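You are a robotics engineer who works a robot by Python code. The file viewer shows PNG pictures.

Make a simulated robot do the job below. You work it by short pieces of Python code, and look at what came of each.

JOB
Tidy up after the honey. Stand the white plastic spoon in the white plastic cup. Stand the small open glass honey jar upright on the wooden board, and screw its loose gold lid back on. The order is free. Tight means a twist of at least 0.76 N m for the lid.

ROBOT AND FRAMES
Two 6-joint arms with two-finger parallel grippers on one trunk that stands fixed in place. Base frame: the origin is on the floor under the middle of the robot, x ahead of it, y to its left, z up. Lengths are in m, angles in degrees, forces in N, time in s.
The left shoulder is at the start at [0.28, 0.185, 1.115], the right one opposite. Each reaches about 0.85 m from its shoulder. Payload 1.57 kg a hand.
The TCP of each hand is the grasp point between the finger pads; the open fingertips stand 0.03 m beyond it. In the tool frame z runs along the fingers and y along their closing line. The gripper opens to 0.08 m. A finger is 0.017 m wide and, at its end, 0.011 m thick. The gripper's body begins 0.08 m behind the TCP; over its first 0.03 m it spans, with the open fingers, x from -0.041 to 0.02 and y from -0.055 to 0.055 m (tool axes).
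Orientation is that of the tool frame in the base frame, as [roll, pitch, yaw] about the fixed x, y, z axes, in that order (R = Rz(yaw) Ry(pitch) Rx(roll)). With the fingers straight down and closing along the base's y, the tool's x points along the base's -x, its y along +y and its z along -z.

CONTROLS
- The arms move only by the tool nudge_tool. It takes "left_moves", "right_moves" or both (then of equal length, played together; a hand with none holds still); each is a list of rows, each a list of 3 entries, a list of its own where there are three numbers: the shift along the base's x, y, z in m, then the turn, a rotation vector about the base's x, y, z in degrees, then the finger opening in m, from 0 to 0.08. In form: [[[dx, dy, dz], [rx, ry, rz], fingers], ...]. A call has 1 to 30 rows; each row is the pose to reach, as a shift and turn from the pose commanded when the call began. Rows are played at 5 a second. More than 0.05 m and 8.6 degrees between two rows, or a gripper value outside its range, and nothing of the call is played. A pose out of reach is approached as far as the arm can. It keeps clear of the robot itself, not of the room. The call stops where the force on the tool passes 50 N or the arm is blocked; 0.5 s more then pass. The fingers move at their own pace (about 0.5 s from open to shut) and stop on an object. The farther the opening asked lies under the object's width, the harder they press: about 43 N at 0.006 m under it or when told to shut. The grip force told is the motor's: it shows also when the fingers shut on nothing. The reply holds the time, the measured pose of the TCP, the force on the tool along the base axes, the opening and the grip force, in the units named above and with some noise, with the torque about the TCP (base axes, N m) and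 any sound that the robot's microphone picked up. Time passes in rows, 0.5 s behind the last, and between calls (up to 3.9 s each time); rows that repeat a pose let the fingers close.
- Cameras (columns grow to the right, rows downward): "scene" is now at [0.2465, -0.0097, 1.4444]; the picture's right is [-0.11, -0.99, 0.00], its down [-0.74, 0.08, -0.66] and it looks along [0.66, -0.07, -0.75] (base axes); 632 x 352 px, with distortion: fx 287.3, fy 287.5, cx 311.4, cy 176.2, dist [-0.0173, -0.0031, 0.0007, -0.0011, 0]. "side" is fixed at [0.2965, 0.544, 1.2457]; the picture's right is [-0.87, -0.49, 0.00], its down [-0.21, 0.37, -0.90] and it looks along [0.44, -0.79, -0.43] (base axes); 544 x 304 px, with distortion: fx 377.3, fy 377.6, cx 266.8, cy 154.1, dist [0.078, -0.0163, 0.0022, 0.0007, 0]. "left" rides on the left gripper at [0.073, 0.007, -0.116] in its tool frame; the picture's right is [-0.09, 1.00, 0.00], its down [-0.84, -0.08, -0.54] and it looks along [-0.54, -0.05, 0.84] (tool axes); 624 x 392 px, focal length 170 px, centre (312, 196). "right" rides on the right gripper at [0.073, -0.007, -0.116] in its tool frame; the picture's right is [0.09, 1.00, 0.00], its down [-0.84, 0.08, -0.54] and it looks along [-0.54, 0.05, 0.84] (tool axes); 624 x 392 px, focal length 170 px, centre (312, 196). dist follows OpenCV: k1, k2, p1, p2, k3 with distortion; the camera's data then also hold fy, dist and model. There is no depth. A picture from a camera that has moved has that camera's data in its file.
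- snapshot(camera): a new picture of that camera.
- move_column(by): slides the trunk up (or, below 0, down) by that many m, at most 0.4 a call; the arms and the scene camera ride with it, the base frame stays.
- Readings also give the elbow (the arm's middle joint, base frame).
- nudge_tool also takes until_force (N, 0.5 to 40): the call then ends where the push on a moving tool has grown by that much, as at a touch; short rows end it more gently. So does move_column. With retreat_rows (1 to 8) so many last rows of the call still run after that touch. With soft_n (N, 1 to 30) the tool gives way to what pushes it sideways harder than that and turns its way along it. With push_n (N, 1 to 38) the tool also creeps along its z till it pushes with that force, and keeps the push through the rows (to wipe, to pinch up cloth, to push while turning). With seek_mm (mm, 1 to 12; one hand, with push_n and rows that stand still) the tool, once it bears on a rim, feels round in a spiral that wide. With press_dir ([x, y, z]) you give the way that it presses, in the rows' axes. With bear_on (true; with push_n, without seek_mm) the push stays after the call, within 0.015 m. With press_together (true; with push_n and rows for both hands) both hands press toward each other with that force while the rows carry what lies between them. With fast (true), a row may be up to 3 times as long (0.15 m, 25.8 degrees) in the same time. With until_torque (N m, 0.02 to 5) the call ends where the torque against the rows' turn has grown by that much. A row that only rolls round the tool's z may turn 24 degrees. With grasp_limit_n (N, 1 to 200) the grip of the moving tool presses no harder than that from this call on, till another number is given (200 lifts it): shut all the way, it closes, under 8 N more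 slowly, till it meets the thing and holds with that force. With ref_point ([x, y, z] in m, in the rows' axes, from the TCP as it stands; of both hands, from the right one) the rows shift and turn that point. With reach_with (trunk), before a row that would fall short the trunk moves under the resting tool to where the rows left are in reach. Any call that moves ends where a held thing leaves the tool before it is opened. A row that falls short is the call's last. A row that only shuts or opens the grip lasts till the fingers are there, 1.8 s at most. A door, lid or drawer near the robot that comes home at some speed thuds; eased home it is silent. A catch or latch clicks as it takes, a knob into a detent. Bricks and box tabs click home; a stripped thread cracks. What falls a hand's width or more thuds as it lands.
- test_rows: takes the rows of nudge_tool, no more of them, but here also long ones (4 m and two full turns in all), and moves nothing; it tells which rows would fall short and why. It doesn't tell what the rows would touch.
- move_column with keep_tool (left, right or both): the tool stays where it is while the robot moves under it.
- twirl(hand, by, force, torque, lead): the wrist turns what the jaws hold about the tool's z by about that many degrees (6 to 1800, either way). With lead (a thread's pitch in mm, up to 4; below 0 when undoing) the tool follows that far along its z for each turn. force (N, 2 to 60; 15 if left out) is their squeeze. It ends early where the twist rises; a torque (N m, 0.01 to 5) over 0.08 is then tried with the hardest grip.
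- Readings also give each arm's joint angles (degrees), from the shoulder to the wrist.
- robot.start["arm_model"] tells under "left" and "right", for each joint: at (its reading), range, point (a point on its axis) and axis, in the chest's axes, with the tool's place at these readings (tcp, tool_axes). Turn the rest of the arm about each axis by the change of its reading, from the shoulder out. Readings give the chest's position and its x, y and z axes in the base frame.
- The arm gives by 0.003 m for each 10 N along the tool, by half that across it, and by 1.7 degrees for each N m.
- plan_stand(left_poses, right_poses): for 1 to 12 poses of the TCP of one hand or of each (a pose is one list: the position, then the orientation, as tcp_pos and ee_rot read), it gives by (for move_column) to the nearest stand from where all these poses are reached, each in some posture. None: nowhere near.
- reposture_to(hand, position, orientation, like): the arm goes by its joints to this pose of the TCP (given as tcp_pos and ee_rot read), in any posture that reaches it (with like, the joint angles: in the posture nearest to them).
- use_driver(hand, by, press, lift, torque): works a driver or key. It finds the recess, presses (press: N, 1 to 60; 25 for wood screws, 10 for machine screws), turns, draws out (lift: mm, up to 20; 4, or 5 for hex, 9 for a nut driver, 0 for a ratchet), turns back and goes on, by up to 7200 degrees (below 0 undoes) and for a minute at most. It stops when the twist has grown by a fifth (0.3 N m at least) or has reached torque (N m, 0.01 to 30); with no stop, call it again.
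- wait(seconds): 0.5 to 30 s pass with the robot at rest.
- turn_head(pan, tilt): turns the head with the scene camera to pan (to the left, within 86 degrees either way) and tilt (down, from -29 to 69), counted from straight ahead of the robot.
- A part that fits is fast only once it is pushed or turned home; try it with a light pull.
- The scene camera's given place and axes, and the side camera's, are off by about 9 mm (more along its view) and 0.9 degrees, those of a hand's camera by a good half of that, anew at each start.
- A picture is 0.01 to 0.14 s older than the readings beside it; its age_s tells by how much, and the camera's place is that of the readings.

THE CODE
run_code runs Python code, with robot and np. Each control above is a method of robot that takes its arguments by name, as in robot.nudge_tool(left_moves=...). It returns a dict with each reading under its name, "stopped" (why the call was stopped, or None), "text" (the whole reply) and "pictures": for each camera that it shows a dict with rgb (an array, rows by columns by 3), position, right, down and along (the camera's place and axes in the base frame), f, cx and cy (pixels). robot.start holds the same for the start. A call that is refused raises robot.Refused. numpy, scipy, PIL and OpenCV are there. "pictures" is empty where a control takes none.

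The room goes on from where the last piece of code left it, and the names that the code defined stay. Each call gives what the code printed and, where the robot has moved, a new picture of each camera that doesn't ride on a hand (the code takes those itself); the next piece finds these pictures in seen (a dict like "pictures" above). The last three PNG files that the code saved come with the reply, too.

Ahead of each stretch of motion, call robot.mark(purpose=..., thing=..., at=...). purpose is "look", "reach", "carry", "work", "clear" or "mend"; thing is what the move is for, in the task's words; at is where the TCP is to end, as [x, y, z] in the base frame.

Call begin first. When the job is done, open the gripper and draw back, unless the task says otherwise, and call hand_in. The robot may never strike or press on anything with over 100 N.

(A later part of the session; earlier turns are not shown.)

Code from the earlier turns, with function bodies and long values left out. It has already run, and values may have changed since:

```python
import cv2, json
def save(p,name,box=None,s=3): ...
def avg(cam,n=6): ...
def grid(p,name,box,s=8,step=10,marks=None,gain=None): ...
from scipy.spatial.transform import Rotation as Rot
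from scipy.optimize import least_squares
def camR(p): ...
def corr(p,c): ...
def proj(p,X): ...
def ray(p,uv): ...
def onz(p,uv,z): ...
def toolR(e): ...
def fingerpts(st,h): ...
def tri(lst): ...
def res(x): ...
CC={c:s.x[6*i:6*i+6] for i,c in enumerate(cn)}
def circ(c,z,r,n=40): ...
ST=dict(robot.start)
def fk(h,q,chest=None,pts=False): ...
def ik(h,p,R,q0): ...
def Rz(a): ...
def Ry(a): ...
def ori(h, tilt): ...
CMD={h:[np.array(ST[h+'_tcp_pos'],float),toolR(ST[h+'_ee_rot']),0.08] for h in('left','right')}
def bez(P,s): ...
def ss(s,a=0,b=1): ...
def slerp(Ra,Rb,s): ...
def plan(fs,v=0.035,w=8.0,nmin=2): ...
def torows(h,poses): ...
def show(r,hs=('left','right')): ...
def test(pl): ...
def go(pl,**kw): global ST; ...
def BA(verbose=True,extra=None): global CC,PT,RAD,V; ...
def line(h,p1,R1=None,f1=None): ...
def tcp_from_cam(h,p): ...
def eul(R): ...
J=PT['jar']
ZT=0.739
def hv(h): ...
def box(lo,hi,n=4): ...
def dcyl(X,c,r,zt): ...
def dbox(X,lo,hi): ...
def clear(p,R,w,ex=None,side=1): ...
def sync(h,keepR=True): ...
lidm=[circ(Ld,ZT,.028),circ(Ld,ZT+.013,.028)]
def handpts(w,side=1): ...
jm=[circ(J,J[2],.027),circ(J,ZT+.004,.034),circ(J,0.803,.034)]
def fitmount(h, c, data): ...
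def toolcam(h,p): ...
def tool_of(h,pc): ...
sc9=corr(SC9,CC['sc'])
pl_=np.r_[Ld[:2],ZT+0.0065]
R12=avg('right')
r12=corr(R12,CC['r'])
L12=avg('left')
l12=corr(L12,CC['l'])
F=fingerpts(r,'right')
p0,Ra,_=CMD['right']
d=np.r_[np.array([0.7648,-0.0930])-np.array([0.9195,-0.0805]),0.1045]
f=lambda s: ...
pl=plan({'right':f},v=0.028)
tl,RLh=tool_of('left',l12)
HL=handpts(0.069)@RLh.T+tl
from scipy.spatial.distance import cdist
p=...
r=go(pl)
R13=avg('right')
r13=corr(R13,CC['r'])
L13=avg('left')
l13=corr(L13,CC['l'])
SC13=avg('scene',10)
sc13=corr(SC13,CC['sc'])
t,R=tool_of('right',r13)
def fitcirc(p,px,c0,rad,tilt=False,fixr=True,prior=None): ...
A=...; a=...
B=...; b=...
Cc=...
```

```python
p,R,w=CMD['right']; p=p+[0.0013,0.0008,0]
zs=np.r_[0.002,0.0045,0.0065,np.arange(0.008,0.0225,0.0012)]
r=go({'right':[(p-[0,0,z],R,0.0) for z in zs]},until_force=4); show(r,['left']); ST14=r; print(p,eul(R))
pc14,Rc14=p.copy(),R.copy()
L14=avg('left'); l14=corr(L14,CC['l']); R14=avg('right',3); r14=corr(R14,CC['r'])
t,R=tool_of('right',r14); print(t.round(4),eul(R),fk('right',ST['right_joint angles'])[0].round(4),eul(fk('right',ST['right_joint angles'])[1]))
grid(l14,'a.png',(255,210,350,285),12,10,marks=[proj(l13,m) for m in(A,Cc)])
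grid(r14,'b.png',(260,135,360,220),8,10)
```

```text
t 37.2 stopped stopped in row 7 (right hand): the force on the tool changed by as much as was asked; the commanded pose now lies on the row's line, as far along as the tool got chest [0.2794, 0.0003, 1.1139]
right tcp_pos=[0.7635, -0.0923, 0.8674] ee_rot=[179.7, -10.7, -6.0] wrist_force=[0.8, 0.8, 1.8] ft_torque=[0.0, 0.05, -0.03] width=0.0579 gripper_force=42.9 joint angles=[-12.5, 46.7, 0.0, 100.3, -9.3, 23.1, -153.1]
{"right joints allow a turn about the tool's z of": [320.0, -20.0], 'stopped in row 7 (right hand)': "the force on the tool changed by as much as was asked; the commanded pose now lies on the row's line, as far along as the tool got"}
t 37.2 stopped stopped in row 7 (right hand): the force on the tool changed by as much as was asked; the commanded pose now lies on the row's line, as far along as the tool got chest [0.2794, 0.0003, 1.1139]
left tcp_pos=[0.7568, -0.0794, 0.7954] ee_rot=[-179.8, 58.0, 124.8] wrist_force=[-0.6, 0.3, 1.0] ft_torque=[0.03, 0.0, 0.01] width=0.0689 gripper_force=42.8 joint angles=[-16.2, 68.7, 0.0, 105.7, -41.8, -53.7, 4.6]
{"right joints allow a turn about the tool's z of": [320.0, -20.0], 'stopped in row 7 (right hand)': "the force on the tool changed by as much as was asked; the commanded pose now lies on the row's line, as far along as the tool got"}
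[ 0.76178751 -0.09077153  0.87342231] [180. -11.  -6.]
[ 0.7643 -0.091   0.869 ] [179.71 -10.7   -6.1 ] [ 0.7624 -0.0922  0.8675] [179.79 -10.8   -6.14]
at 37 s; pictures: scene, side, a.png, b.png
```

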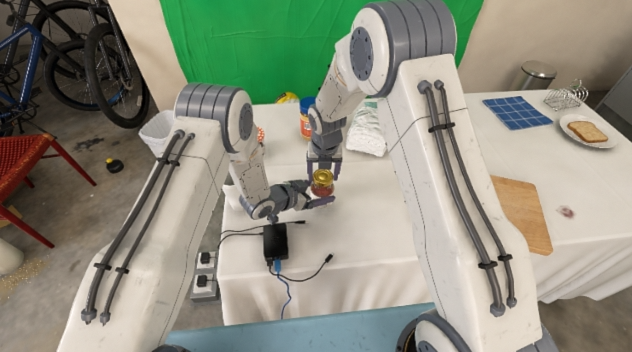

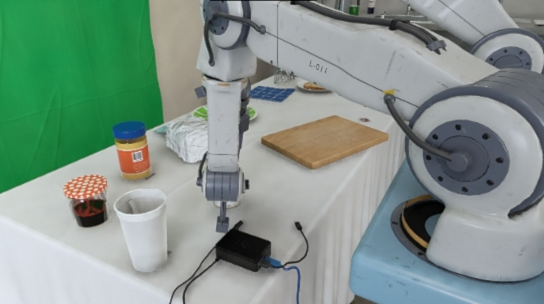

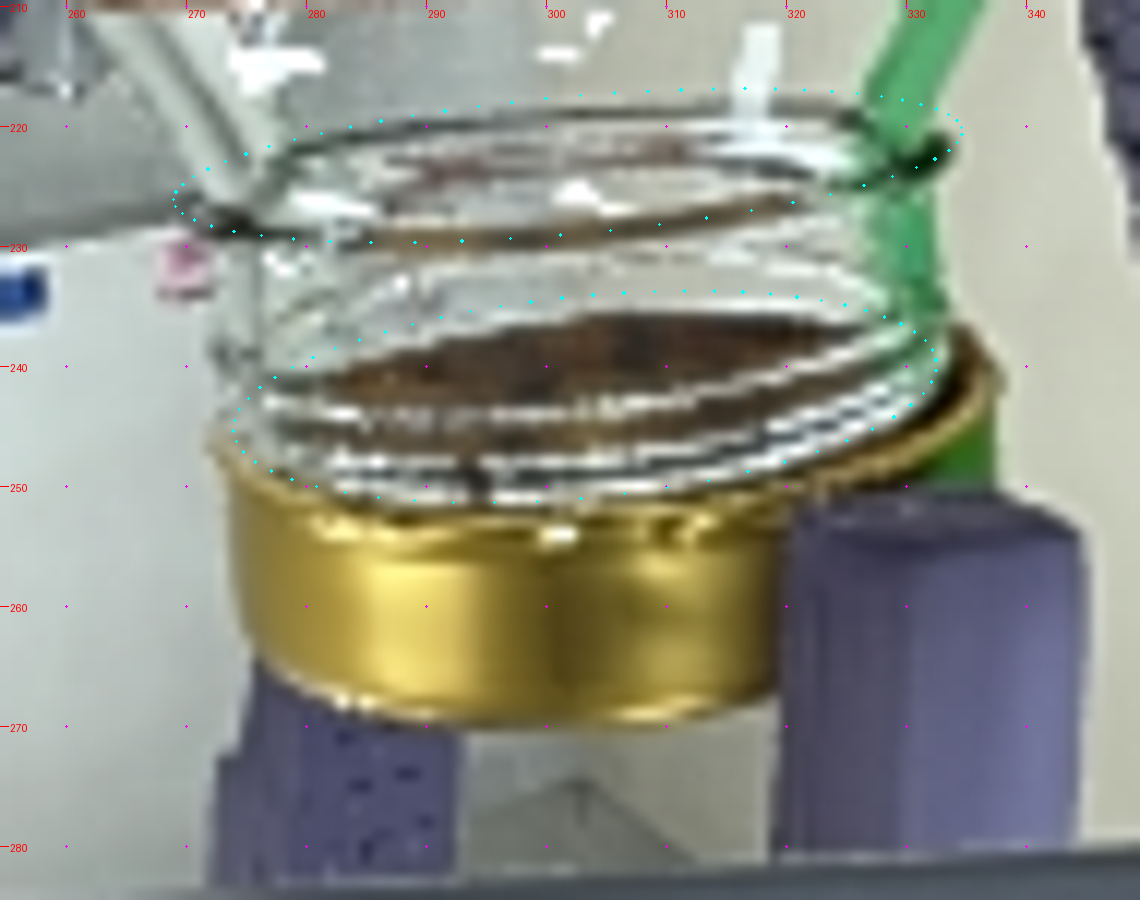

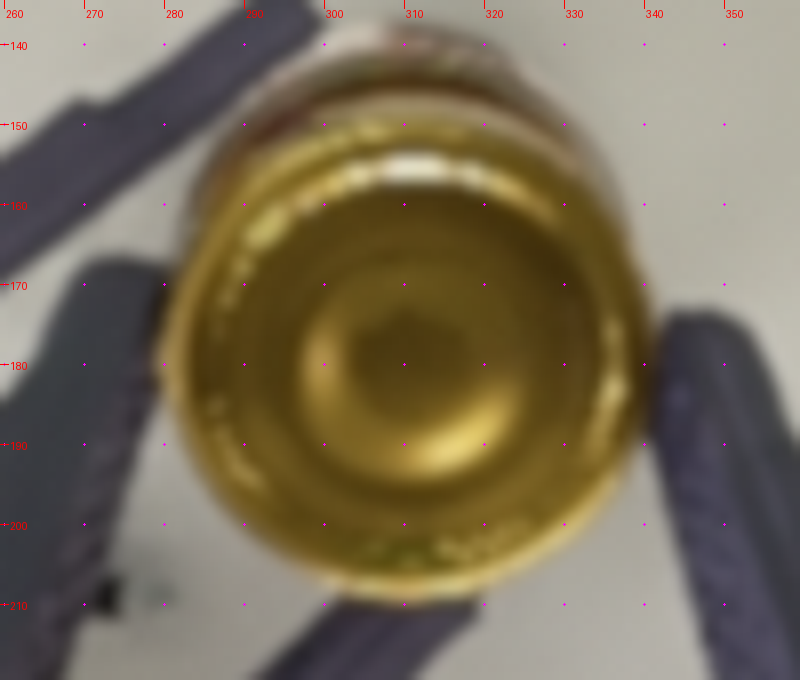

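```python
b2,B2=fitcirc(l14,[(271.8,246.5),(274,249.5),(279,252),(285,253.4),(295,254),(305,253.4),(315,252),(325,249.6),(333,246),(338,241.3),(335,237)],np.array([.766,-.0935,.8355]),.029,tilt=True)
SC14=avg('scene',10); sc14=corr(SC14,CC['sc'])
grid(sc14,'c.png',(295,150,350,210),16,10,marks=[proj(sc13,circ((.7648,-.093),z,.029)) for z in(.8345,.847)])
# shift of the background in the right camera between the two poses
g1=cv2.cvtColor(R13['rgb'].astype(np.uint8),cv2.COLOR_RGB2GRAY); g2=cv2.cvtColor(R14['rgb'].astype(np.uint8),cv2.COLOR_RGB2GRAY)
P=np.array([[295,130],[270,143],[273,205]],np.float32)
Q,_,_=cv2.calcOpticalFlowPyrLK(g1,g2,P,None,winSize=(11,11)); print(Q-P)
for p_,q_,z in zip(P,Q,(.781,.79,.745)):
    c2=dict(r13); c2['position']=r13['position']-[0,0,b[2]-b2[2]]
    print((onz(r13,p_,z)-onz(c2,q_,z)).round(4))
```

```text
[ 0.7669 -0.0951  0.8369] [0.2 0.2] 0.029 0.9
[[-0.16061401  2.9937134 ]
 [-0.96691895  3.7032776 ]
 [-0.4189453   3.596527  ]]
[[0.0032 0.0001 0.    ]]
[[ 0.0035 -0.0001  0.    ]]
[[0.0033 0.0003 0.    ]]
at 37 s; pictures: c.png
```

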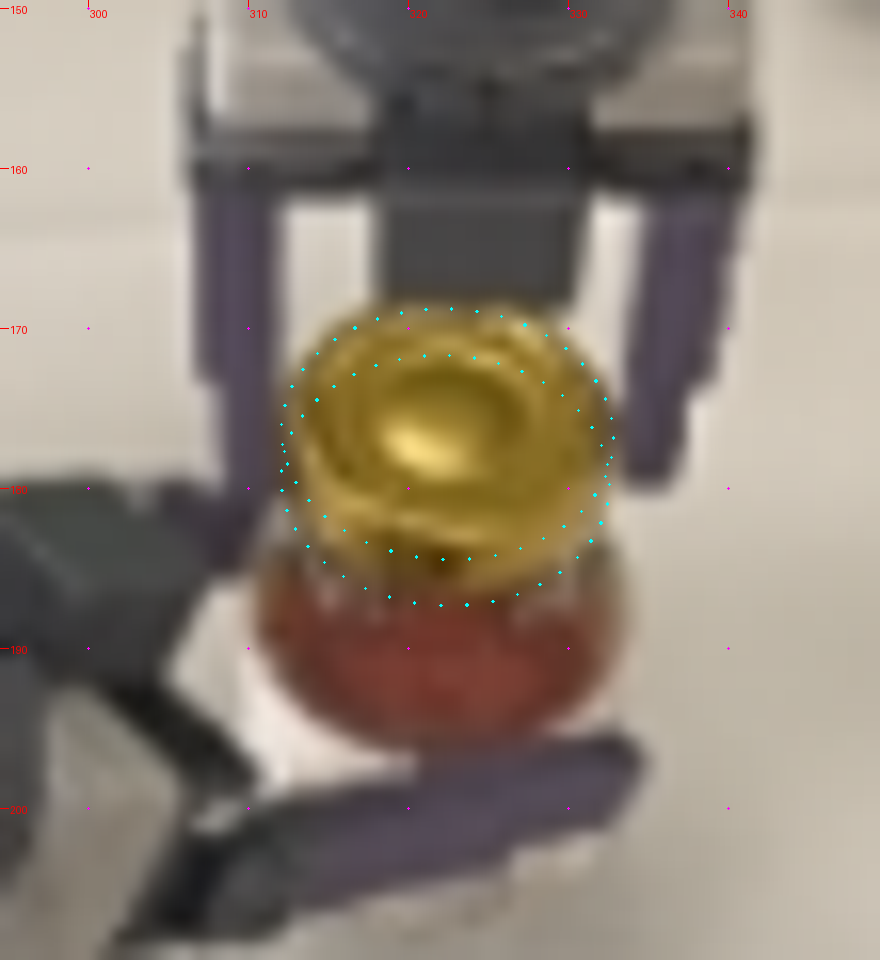

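```python
p,R,w=CMD['right']; dxy=np.array([-0.0018,0.0005,0])
poses=[(p+dxy*0.6+[0,0,0.0003],R,0.0),(p+dxy+[0,0,0.0003],R,0.0)]+[(p+dxy-[0,0,z],R,0.0) for z in np.r_[0.0002,np.arange(0.001,0.0145,0.0011)]]
r=go({'right':poses},until_force=4); ST15=r
L15=avg('left'); l15=corr(L15,CC['l']); R15=avg('right',3); r15=corr(R15,CC['r'])
t,R=tool_of('right',r15); print(t.round(4),eul(R),fk('right',ST['right_joint angles'])[0].round(4),eul(fk('right',ST['right_joint angles'])[1]))
grid(l15,'a.png',(255,210,350,285),12,10,marks=[proj(l13,m) for m in(A,Cc)])
grid(r15,'b.png',(260,135,360,220),8,10)
```

```text
t 40.1 stopped stopped in row 12 (right hand): the force on the tool changed by as much as was asked; the commanded pose now lies on the row's line, as far along as the tool got chest [0.2793, 0.0003, 1.1139]
right tcp_pos=[0.7607, -0.0921, 0.8611] ee_rot=[179.4, -10.8, -6.0] wrist_force=[-0.3, 0.4, -0.5] ft_torque=[-0.33, -0.02, 0.04] width=0.0581 gripper_force=42.8 joint angles=[-12.7, 47.5, 0.0, 100.6, -10.6, 22.2, -151.7]
{"right joints allow a turn about the tool's z of": [320.0, -20.0], 'stopped in row 12 (right hand)': "the force on the tool changed by as much as was asked; the commanded pose now lies on the row's line, as far along as the tool got"}
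[ 0.7615 -0.0912  0.8604] [179.36 -10.72  -5.99] [ 0.7602 -0.0923  0.8602] [179.44 -10.79  -6.07]
at 40 s; pictures: scene, side, a.png, b.png
```

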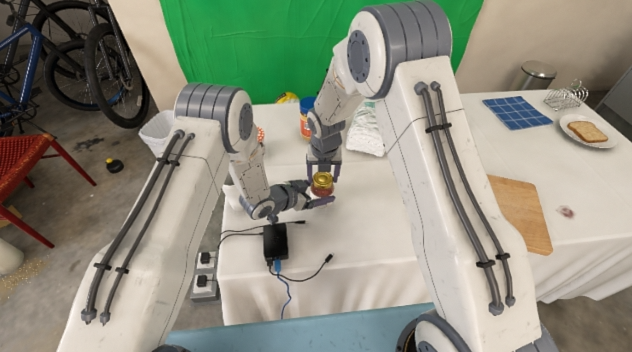

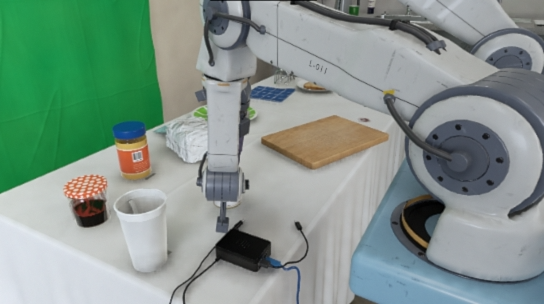

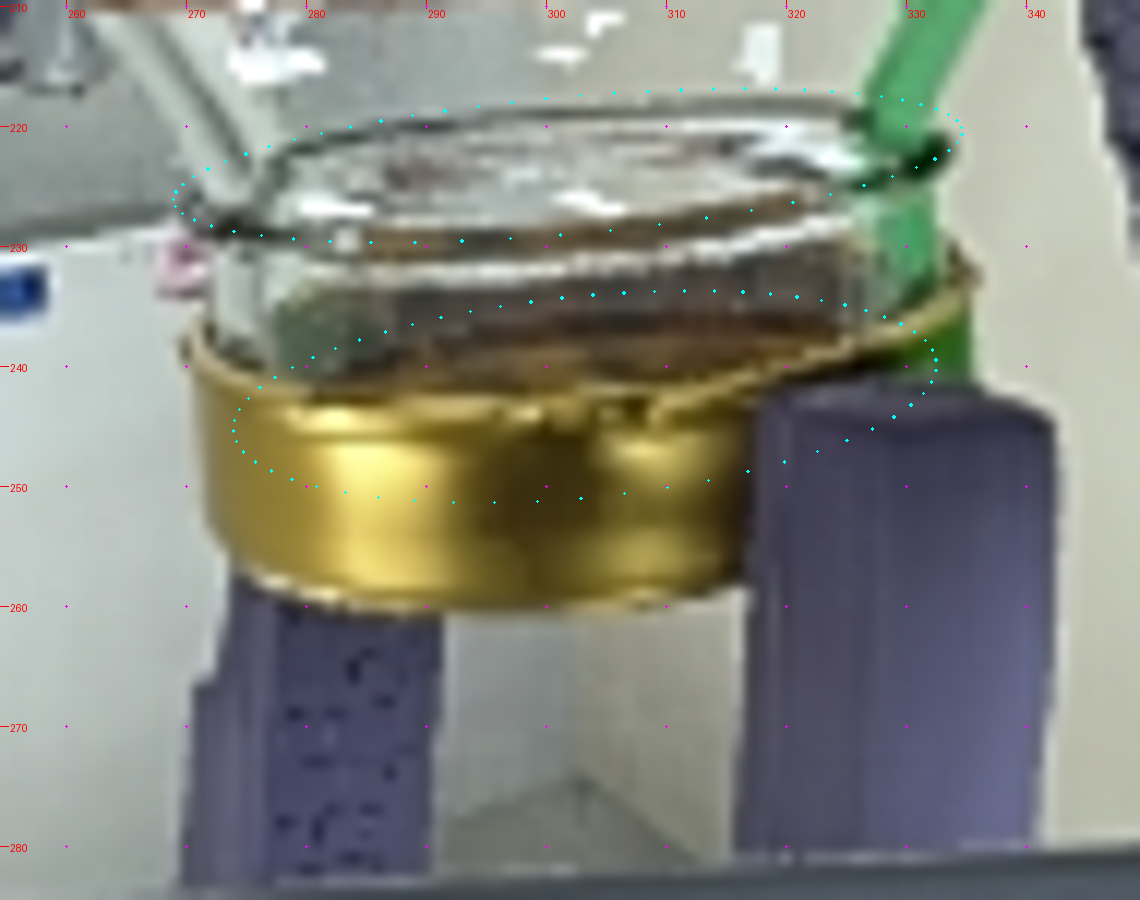

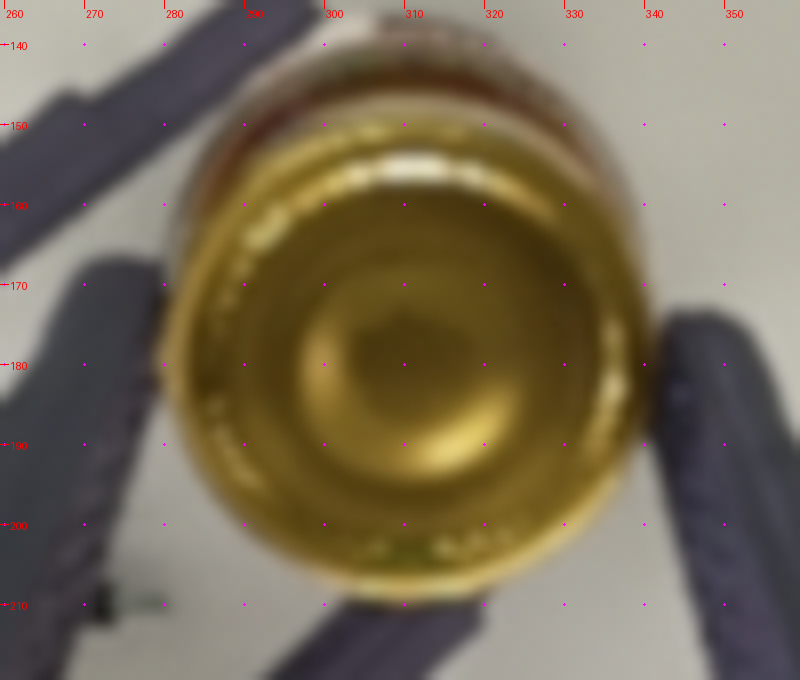

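```python
show(ST,['left']); print(ST['text'][-400:])
Rn=toolR(ST['right_ee_rot']); tc=toolcam('right',r15)
# camera in a frame with base axes and origin at the TCP
cw=dict(tc); cw.update(position=Rn@tc['position'],right=Rn@tc['right'],down=Rn@tc['down'],along=Rn@tc['along'])
x,X=fitcirc(cw,[(279,179),(281.7,190),(288,200),(298,207),(311,209.7),(323,207),(333,200),(339.5,190),(341.8,179)],np.array([.005,0,-.019]),.029,prior=0.002)
axo=np.r_[(x[:2]+[0.0049,-0.0005])/2,-0.026]; print(axo)
def turnposes(angs,fix=None,dz=0):
    p,R,w=CMD['right']; c=p+R@AXT; out=[]
    for i,a in enumerate(angs):
        Rf=np.eye(3) if fix is None else Rot.from_rotvec(np.radians(fix)*min(1,(i+1)/2)).as_matrix()
        Rk=Rz(-a)@Rf@R; out.append((c-Rk@AXT+[0,0,dz*a/360],Rk,0.0))
    return out
AXT=Rn.T@axo; print(AXT)
angs=np.cumsum([3,6]+[8.4]*26+[6,3]); P=turnposes(angs,[-0.6,0,0]); print(angs[-1],test({'right':P}))
q=ST['right_joint angles']; PL=fk('left',ST['left_joint angles'],pts=True)[2]; seg=np.linspace(PL[3],PL[5],10)
for a,(p,R,w) in zip(range(0,331,15),turnposes(range(0,331,15))):
    q,e=ik('right',p,R,q); PR=fk('right',q,pts=True)[2]
    print(a,q.round(0),round(e,1),cdist(handpts(.058,-1)@R.T+p-[0,0,.003],HL).min().round(3),cdist(np.linspace(PR[3],PR[5],10),seg).min().round(3))
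```

```text
t 40.1 stopped stopped in row 12 (right hand): the force on the tool changed by as much as was asked; the commanded pose now lies on the row's line, as far along as the tool got chest [0.2793, 0.0003, 1.1139]
left tcp_pos=[0.7567, -0.0792, 0.7955] ee_rot=[-179.8, 58.1, 124.6] wrist_force=[-1.8, 0.7, 2.0] ft_torque=[0.17, 0.11, -0.05] width=0.0689 gripper_force=43.0 joint angles=[-16.1, 68.7, 0.0, 105.7, -41.8, -53.9, 4.5]
{"right joints allow a turn about the tool's z of": [320.0, -20.0], 'stopped in row 12 (right hand)': "the force on the tool changed by as much as was asked; the commanded pose now lies on the row's line, as far along as the tool got"}
t joints allow a turn about the tool's z of: [320.0, -20.0]
trunk travel left (down, up): [-0.71, 0.28]
chest position: [0.2793, 0.0003, 1.1139]
chest axes: [[1.0, 0.0, 0.0], [0.0, 1.0, 0.0], [0.0, 0.0, 1.0]]
head pan, tilt: [-6.3, 48.4]
stopped in row 12 (right hand): the force on the tool changed by as much as was asked; the commanded pose now lies on the row's line, as far along as the tool got
[ 0.0039 -0.0003 -0.0229] [-0.  0.] 0.0289 2.0
[ 0.00439739 -0.00037506 -0.026     ]
[-0.00053756 -0.00036275  0.02636394]
236.4000000000001 right hand would fall short: row 23, 24, 25, 26, 27, 28, 29, 30 (row 23: joint 6 at its end (1 is at the shoulder); short by 0.002 m and 160.0 degrees; another posture of the arm reaches the last pose; with reach_with the robot looks for a place from which the rows are in reach)
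0 [ -13.   47.    0.  100.  -11.   22. -152.] 0.0 0.012 0.201
15 [ -14.   48.    0.   99.  -16.   25. -131.] 0.0 0.01 0.192
30 [ -15.   49.    0.   96.  -18.   29. -113.] 0.0 0.013 0.186
45 [-16.  50.   0.  93. -18.  34. -98.] 0.0 0.019 0.182
60 [-16.  52.   0.  90. -17.  39. -84.] 0.0 0.017 0.181
75 [-16.  53.   0.  86. -16.  43. -71.] 0.0 0.012 0.182
90 [-16.  55.   0.  83. -13.  48. -59.] 0.0 0.012 0.186
105 [-15.  56.   0.  79. -11.  52. -47.] 0.0 0.013 0.191
120 [-14.  58.   0.  76.  -8.  55. -35.] 0.0 0.015 0.198
135 [-13.  59.   0.  74.  -5.  57. -23.] 0.0 0.017 0.205
150 [-12.  59.   0.  73.  -2.  59. -11.] 0.0 0.018 0.213
165 [-10.  59.   0.  73.   1.  59.   1.] 0.0 0.012 0.221
180 [-9. 59.  0. 74.  4. 58. 13.] 0.0 0.011 0.23
195 [-8. 58.  0. 75.  7. 56. 25.] 0.0 0.012 0.237
210 [-7. 57.  0. 78. 10. 53. 36.] 0.0 0.015 0.244
225 [-6. 56.  0. 81. 12. 49. 48.] 0.0 0.021 0.249
240 [-6. 54.  0. 85. 15. 45. 61.] 0.0 0.018 0.252
255 [-5. 52.  0. 89. 17. 40. 73.] 0.0 0.013 0.253
270 [-6. 51.  0. 92. 18. 36. 87.] 0.0 0.012 0.252
285 [ -6.  50.   0.  95.  18.  31. 102.] 0.0 0.011 0.248
300 [ -7.  48.   0.  98.  17.  27. 118.] 0.0 0.017 0.242
315 [ -8.  48.   0. 100.  13.  23. 138.] 0.0 0.019 0.232
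330 [-10.  47.   0. 101.   6.  21. 161.] 0.0 0.015 0.222
at 40 s; pictures: scene, side
```

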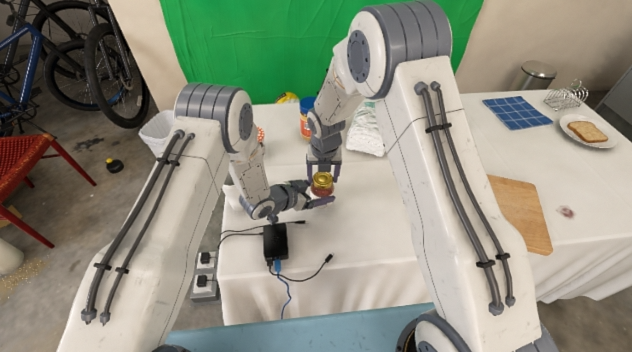

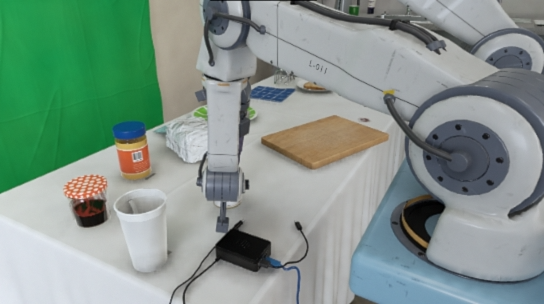

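```python
def torows(h,poses):
    p0,R0,_=CMD[h]; rows=[]; last=np.zeros(3)
    for p,R,f in poses:
        v=np.degrees(Rot.from_matrix(R@R0.T).as_rotvec()); n=np.linalg.norm(v)
        if n>1e-6:
            v2=v*(n-360)/n
            if np.linalg.norm(v2-last)<np.linalg.norm(v-last): v=v2
        last=v; rows.append([(p-p0).round(5).tolist(),v.round(3).tolist(),round(float(f),4)])
    return rows
print(test({'right':P}))
if 'every row' in test({'right':P}):
    robot.mark(purpose='work',thing='gold lid',at=[0.765,-0.092,0.858])
    r=go({'right':P},push_n=5,press_dir=[0,0,-1],until_torque=0.3); show(r,['left']); ST16=r
    L16=avg('left'); l16=corr(L16,CC['l']); R16=avg('right',3); r16=corr(R16,CC['r'])
    grid(l16,'a.png',(230,110,380,285),6,10,marks=[proj(l13,m) for m in(A,Cc)])
    grid(r16,'b.png',(260,135,360,220),8,10)
```

```text
every row is in reach
t 46.8 stopped None chest [0.2793, 0.0003, 1.114]
right tcp_pos=[0.7675, -0.0979, 0.8573] ee_rot=[179.1, -10.8, 117.9] wrist_force=[0.1, -3.3, 4.2] ft_torque=[0.0, -0.08, 0.07] width=0.0581 gripper_force=42.4 joint angles=[-5.5, 54.8, 0.0, 84.2, 14.8, 45.3, 56.8]
{"right joints allow a turn about the tool's z of": [110.0, -230.0]}
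t 46.8 stopped None chest [0.2793, 0.0003, 1.114]
left tcp_pos=[0.7567, -0.0789, 0.7954] ee_rot=[-179.4, 58.3, 125.0] wrist_force=[-0.2, 3.1, 0.2] ft_torque=[-0.12, 0.0, -0.06] width=0.0689 gripper_force=42.4 joint angles=[-16.0, 68.7, 0.0, 105.6, -42.0, -53.9, 4.7]
{"right joints allow a turn about the tool's z of": [110.0, -230.0]}
at 47 s; pictures: scene, side, a.png, b.png
```

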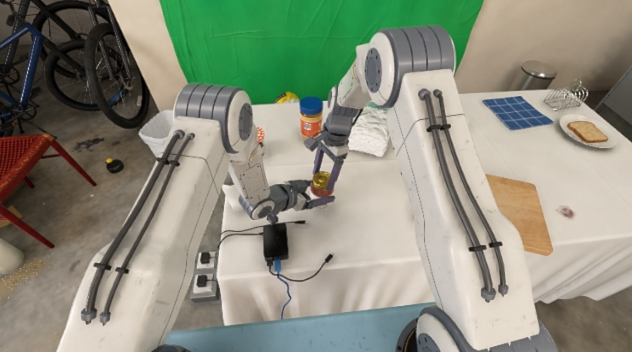

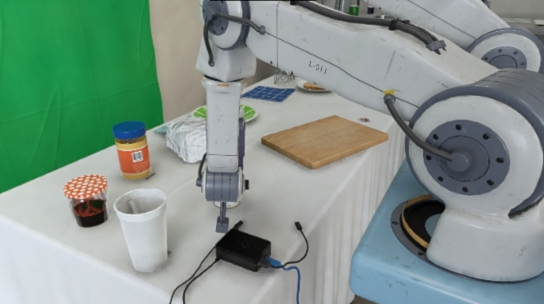

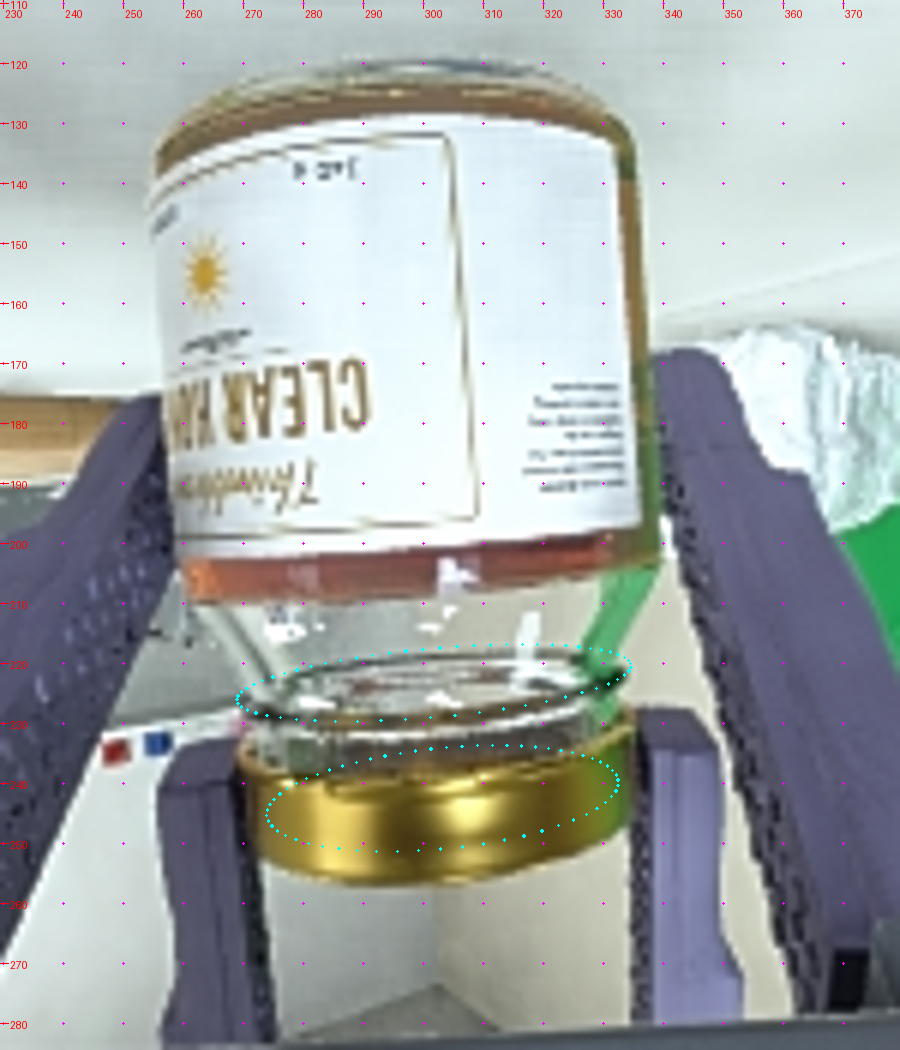

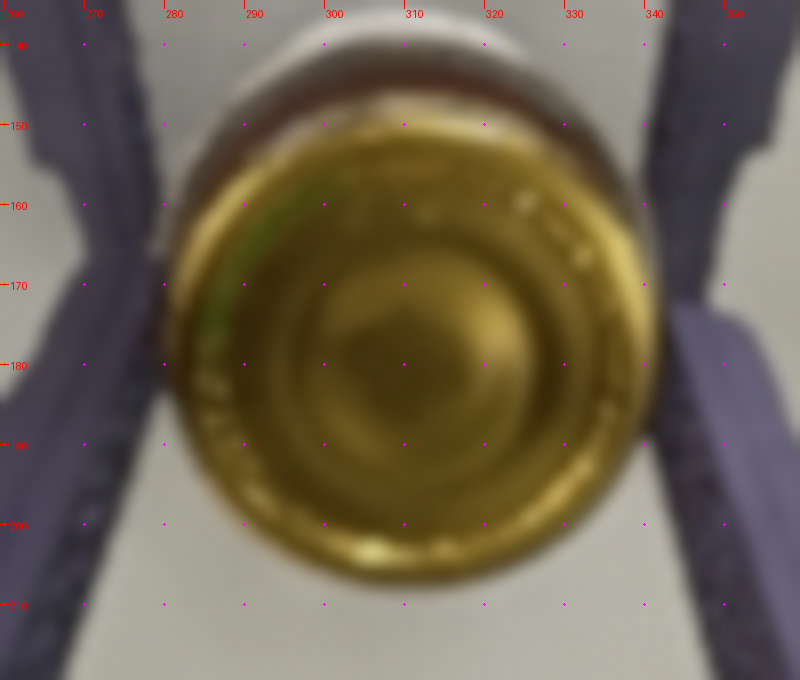

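```python
CMD['right'][0][2]=ST['right_tcp_pos'][2]
angs=np.cumsum([3]+[5]*18+[3,2]); P=[(p+np.array([0,-0.0005,0])*min(1,(i+1)/3),R,w) for i,(p,R,w) in enumerate(turnposes(angs))]
print(angs[-1],test({'right':P}))
if 'every row' in test({'right':P}):
    r=go({'right':P},push_n=5,press_dir=[0,0,-1],until_torque=0.5); show(r,['left']); ST17=r
    L17=avg('left'); l17=corr(L17,CC['l'])
    grid(l17,'a.png',(230,110,380,285),6,10,marks=[proj(l13,m) for m in(A,Cc)])
```

```text
98 every row is in reach
t 48.5 stopped stopped in row 6 (right hand): the torque grew by the amount asked; the commanded pose is now the measured one chest [0.2794, 0.0003, 1.1138]
right tcp_pos=[0.767, -0.097, 0.8579] ee_rot=[179.1, -10.9, 99.7] wrist_force=[0.5, -0.6, 0.5] ft_torque=[-0.05, -0.09, -0.59] width=0.0581 gripper_force=42.7 joint angles=[-5.2, 52.8, 0.0, 88.9, 17.4, 39.5, 72.0]
{"right joints allow a turn about the tool's z of": [100.0, -240.0], 'stopped in row 6 (right hand)': 'the torque grew by the amount asked; the commanded pose is now the measured one'}
t 48.5 stopped stopped in row 6 (right hand): the torque grew by the amount asked; the commanded pose is now the measured one chest [0.2794, 0.0003, 1.1138]
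left tcp_pos=[0.7563, -0.0782, 0.7966] ee_rot=[-179.8, 58.2, 125.1] wrist_force=[1.1, 0.8, -0.7] ft_torque=[0.13, 0.07, 0.52] width=0.0689 gripper_force=42.5 joint angles=[-16.1, 68.7, 0.0, 105.7, -41.6, -54.0, 4.5]
{"right joints allow a turn about the tool's z of": [100.0, -240.0], 'stopped in row 6 (right hand)': 'the torque grew by the amount asked; the commanded pose is now the measured one'}
at 48 s; pictures: scene, side, a.png
```

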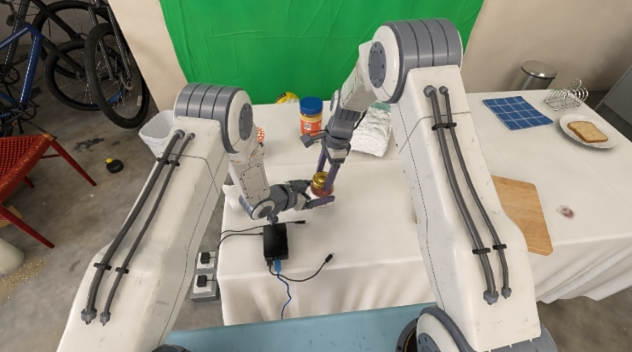

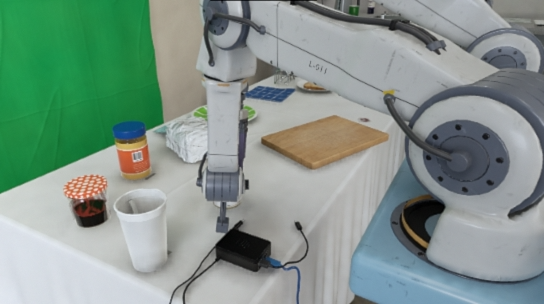

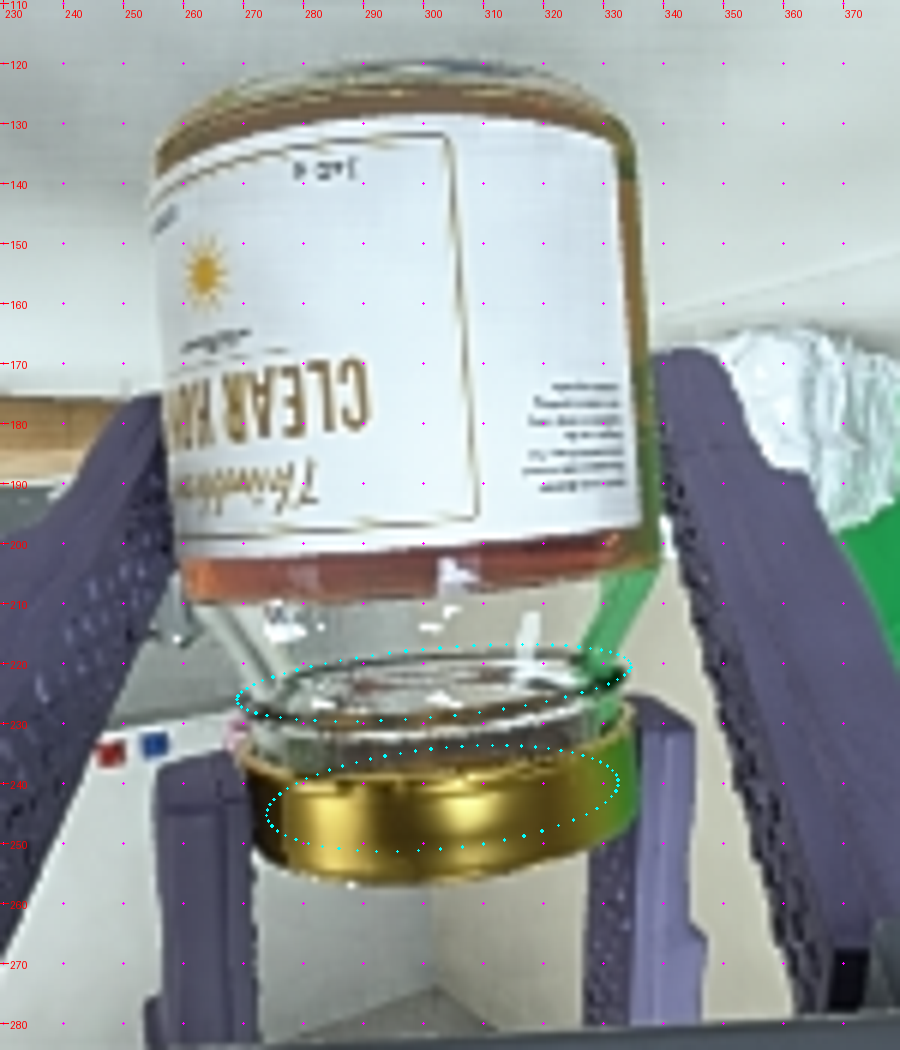

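```python
P=turnposes([1,2,3,4,4.5])
r=go({'right':P},until_torque=2.0); show(r,['left']); print(r['text'][-300:])
```

```text
t 50.0 stopped None chest [0.2794, 0.0003, 1.1139]
right tcp_pos=[0.7671, -0.0985, 0.8576] ee_rot=[178.9, -11.1, 98.0] wrist_force=[0.9, 2.9, 0.3] ft_torque=[0.04, -0.03, 0.17] width=0.0581 gripper_force=42.6 joint angles=[-5.0, 52.6, 0.0, 89.5, 18.0, 38.8, 73.0]
{"right joints allow a turn about the tool's z of": [90.0, -240.0]}
t 50.0 stopped None chest [0.2794, 0.0003, 1.1139]
left tcp_pos=[0.7564, -0.0785, 0.7967] ee_rot=[180.0, 58.2, 123.6] wrist_force=[0.9, -2.0, 0.6] ft_torque=[0.05, -0.03, -0.15] width=0.0689 gripper_force=42.6 joint angles=[-15.7, 68.8, 0.0, 105.1, -43.6, -53.6, 5.0]
{"right joints allow a turn about the tool's z of": [90.0, -240.0]}
73.0]
right_elbow: [0.5607, -0.1609, 1.2857]
right joints allow a turn about the tool's z of: [90.0, -240.0]
trunk travel left (down, up): [-0.71, 0.28]
chest position: [0.2794, 0.0003, 1.1139]
chest axes: [[1.0, 0.0001, -0.0001], [-0.0001, 1.0, 0.0], [0.0001, 0.0, 1.0]]
head pan, tilt: [-6.3, 48.4]
at 50 s; pictures: scene, side
```

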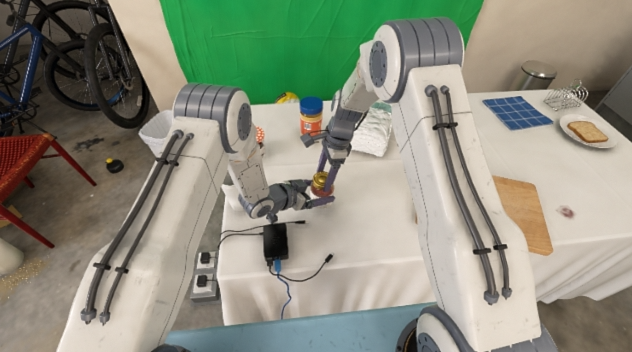

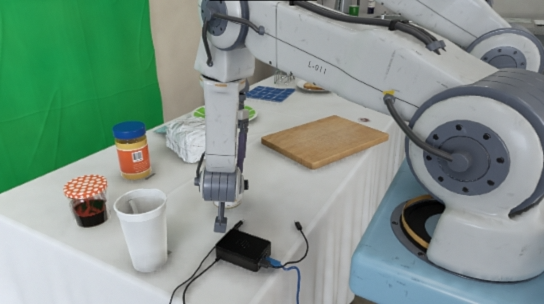

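```python
P=turnposes([1,2,3,4,5])
r=go({'right':P},until_torque=1.3); show(r,['left'])
L18=avg('left',3); l18=corr(L18,CC['l'])
grid(l18,'a.png',(230,110,380,285),6,10,marks=[proj(l13,m) for m in(A,Cc)])
```

```text
t 51.8 stopped None chest [0.2794, 0.0003, 1.1139]
right tcp_pos=[0.7649, -0.0979, 0.8578] ee_rot=[179.1, -10.7, 92.9] wrist_force=[-0.9, -0.4, 0.3] ft_torque=[-0.04, 0.04, 0.92] width=0.0579 gripper_force=42.1 joint angles=[-5.2, 52.1, 0.0, 90.6, 17.7, 37.3, 78.3]
{"right joints allow a turn about the tool's z of": [90.0, -250.0]}
t 51.8 stopped None chest [0.2794, 0.0003, 1.1139]
left tcp_pos=[0.756, -0.0784, 0.7966] ee_rot=[-179.7, 58.1, 122.4] wrist_force=[2.4, -0.4, 1.3] ft_torque=[0.0, -0.03, -0.91] width=0.0689 gripper_force=43.6 joint angles=[-15.2, 68.9, 0.0, 104.5, -45.8, -53.5, 5.7]
{"right joints allow a turn about the tool's z of": [90.0, -250.0]}
at 52 s; pictures: scene, side, a.png
```

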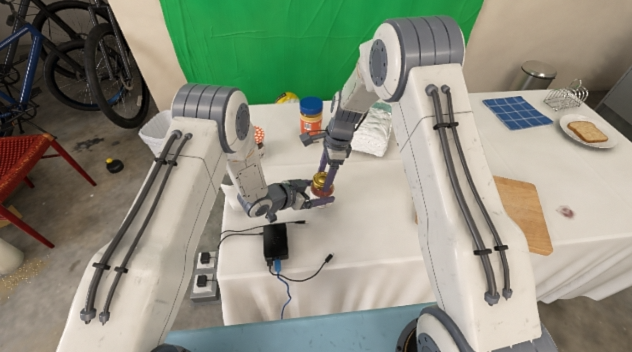

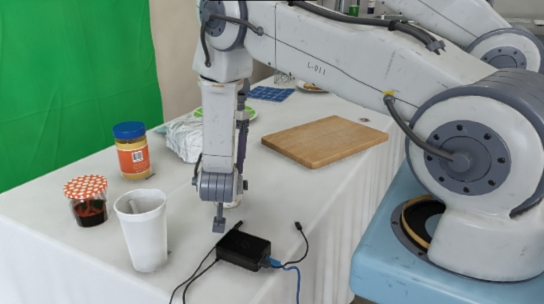

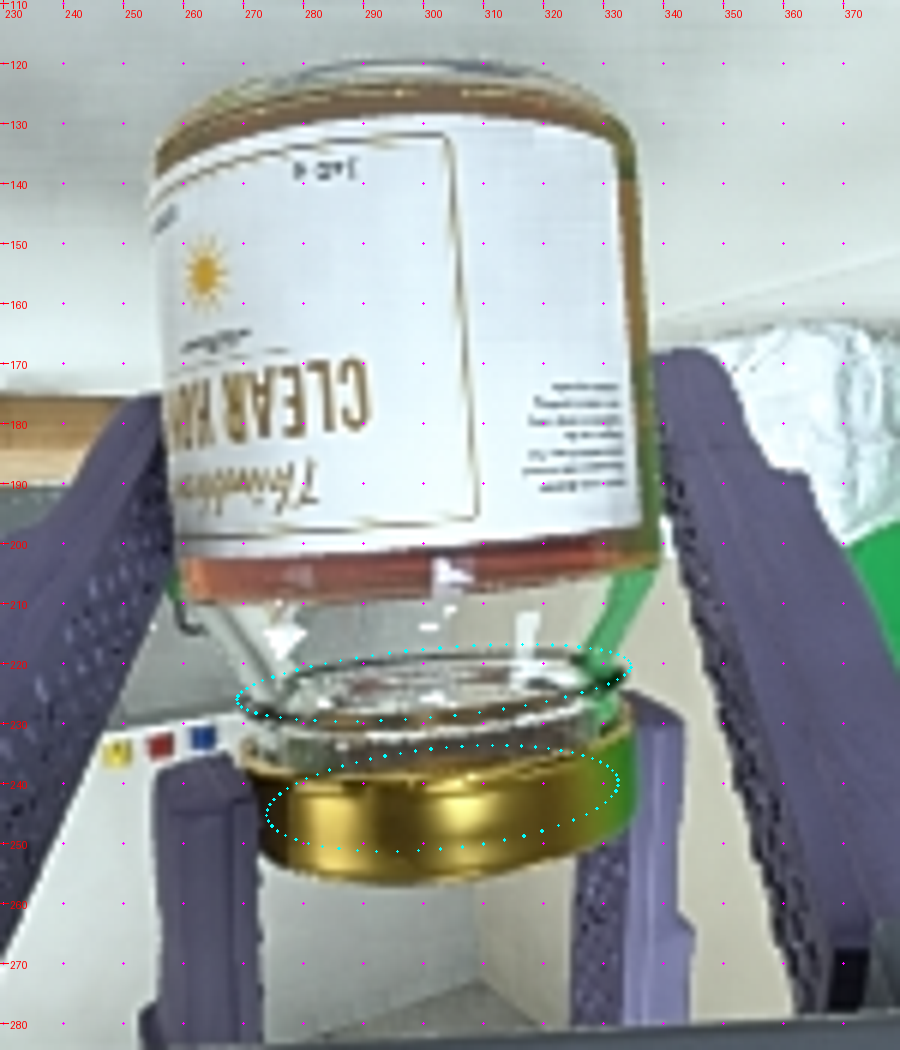

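```python
P=turnposes([0.8,1.5])
r=go({'right':P}); show(r,['left']); print([l for l in r['text'].split('\n') if not l.startswith(('left_','right_','chest','trunk','head','time'))])
```

```text
t 52.7 stopped None chest [0.2794, 0.0003, 1.1139]
right tcp_pos=[0.7648, -0.0979, 0.8578] ee_rot=[179.3, -10.7, 91.2] wrist_force=[-3.1, -0.9, 0.7] ft_torque=[-0.15, 0.01, 0.97] width=0.0576 gripper_force=41.1 joint angles=[-5.2, 52.0, 0.0, 90.8, 17.9, 37.0, 79.6]
{"right joints allow a turn about the tool's z of": [90.0, -250.0]}
t 52.7 stopped None chest [0.2794, 0.0003, 1.1139]
left tcp_pos=[0.756, -0.0783, 0.7966] ee_rot=[-179.7, 58.2, 122.5] wrist_force=[3.3, 0.1, 0.5] ft_torque=[-0.04, 0.02, -0.97] width=0.0689 gripper_force=43.0 joint angles=[-15.2, 68.9, 0.0, 104.5, -46.0, -53.4, 5.8]
{"right joints allow a turn about the tool's z of": [90.0, -250.0]}
["right joints allow a turn about the tool's z of: [90.0, -250.0]"]
at 53 s; pictures: scene, side
```

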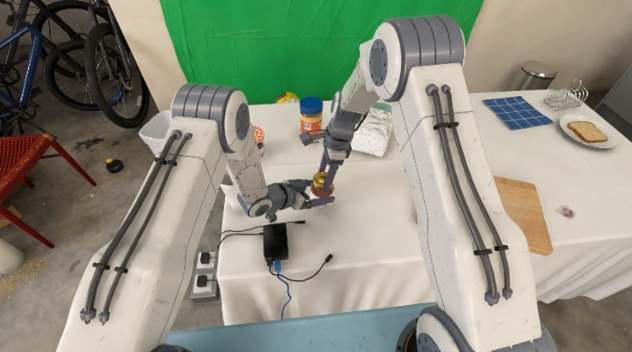

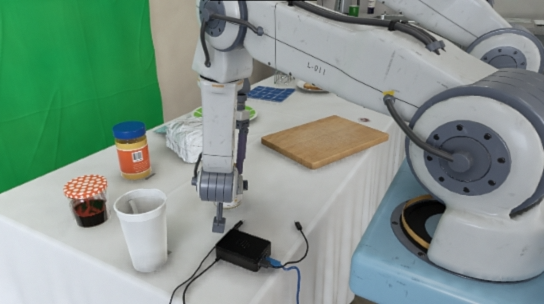

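```python
p0,Ra,_=CMD['left']; pend=np.array([0.70,0.02,0.90])
f=lambda s:(bez([p0,p0-0.085*Ra[:,2],pend],s),Ra,0.08)
pl=plan({'left':f},v=0.025); pl['left']=[(p0,Ra,0.08)]+pl['left']; print(test(pl))
HR=handpts(.058,-1)@toolR(ST['right_ee_rot']).T+np.array(ST['right_tcp_pos'])
for p,R,w in pl['left']: print(p.round(3),{k:round(float(v),3) for k,v in clear(p,R,w).items() if k in('cup','jar','box')},cdist(handpts(w)@R.T+p,HR).min().round(3))
robot.mark(purpose='clear',thing='small open glass honey jar',at=pend.tolist())
r=go(pl); show(r,['right'])
L19=avg('left',3); l19=corr(L19,CC['l']); R19=avg('right',3); r19=corr(R19,CC['r'])
grid(l19,'a.png',(200,30,380,200),6,10)
grid(r19,'b.png',(260,135,360,220),8,10)
```

```text
every row is in reach
[ 0.756 -0.079  0.795] {'cup': 0.069, 'jar': 0.005, 'box': 0.008} 0.016
[ 0.751 -0.073  0.8  ] {'cup': 0.07, 'jar': 0.005, 'box': 0.013} 0.016
[ 0.742 -0.059  0.811] {'cup': 0.068, 'jar': 0.006, 'box': 0.024} 0.015
[ 0.732 -0.043  0.826] {'cup': 0.058, 'jar': 0.014, 'box': 0.039} 0.014
[ 0.722 -0.027  0.842] {'cup': 0.051, 'jar': 0.026, 'box': 0.055} 0.021
[ 0.714 -0.011  0.859] {'cup': 0.05, 'jar': 0.043, 'box': 0.074} 0.038
[0.707 0.003 0.877] {'cup': 0.051, 'jar': 0.064, 'box': 0.095} 0.054
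[0.702 0.015 0.892] {'cup': 0.053, 'jar': 0.08, 'box': 0.108} 0.068
[0.7  0.02 0.9 ] {'cup': 0.054, 'jar': 0.089, 'box': 0.113} 0.075
t 55.2 stopped None chest [0.2794, 0.0003, 1.1139]
left tcp_pos=[0.6997, 0.0225, 0.8989] ee_rot=[-179.7, 58.1, 123.9] wrist_force=[-0.8, 0.8, 0.5] ft_torque=[0.0, 0.0, 0.01] width=0.0799 gripper_force=0.1 joint angles=[-0.6, 48.0, 0.0, 130.0, -56.9, -57.0, 2.2]
{"left joints allow a turn about the tool's z of": [170.0, -170.0]}
t 55.2 stopped None chest [0.2794, 0.0003, 1.1139]
right tcp_pos=[0.7657, -0.0995, 0.8564] ee_rot=[179.1, -11.0, 89.4] wrist_force=[-0.5, 0.6, 1.4] ft_torque=[-0.02, 0.03, 0.02] width=0.0576 gripper_force=41.2 joint angles=[-5.1, 51.9, 0.0, 91.0, 18.4, 36.6, 80.9]
{"left joints allow a turn about the tool's z of": [170.0, -170.0]}
at 55 s; pictures: scene, side, a.png, b.png
```

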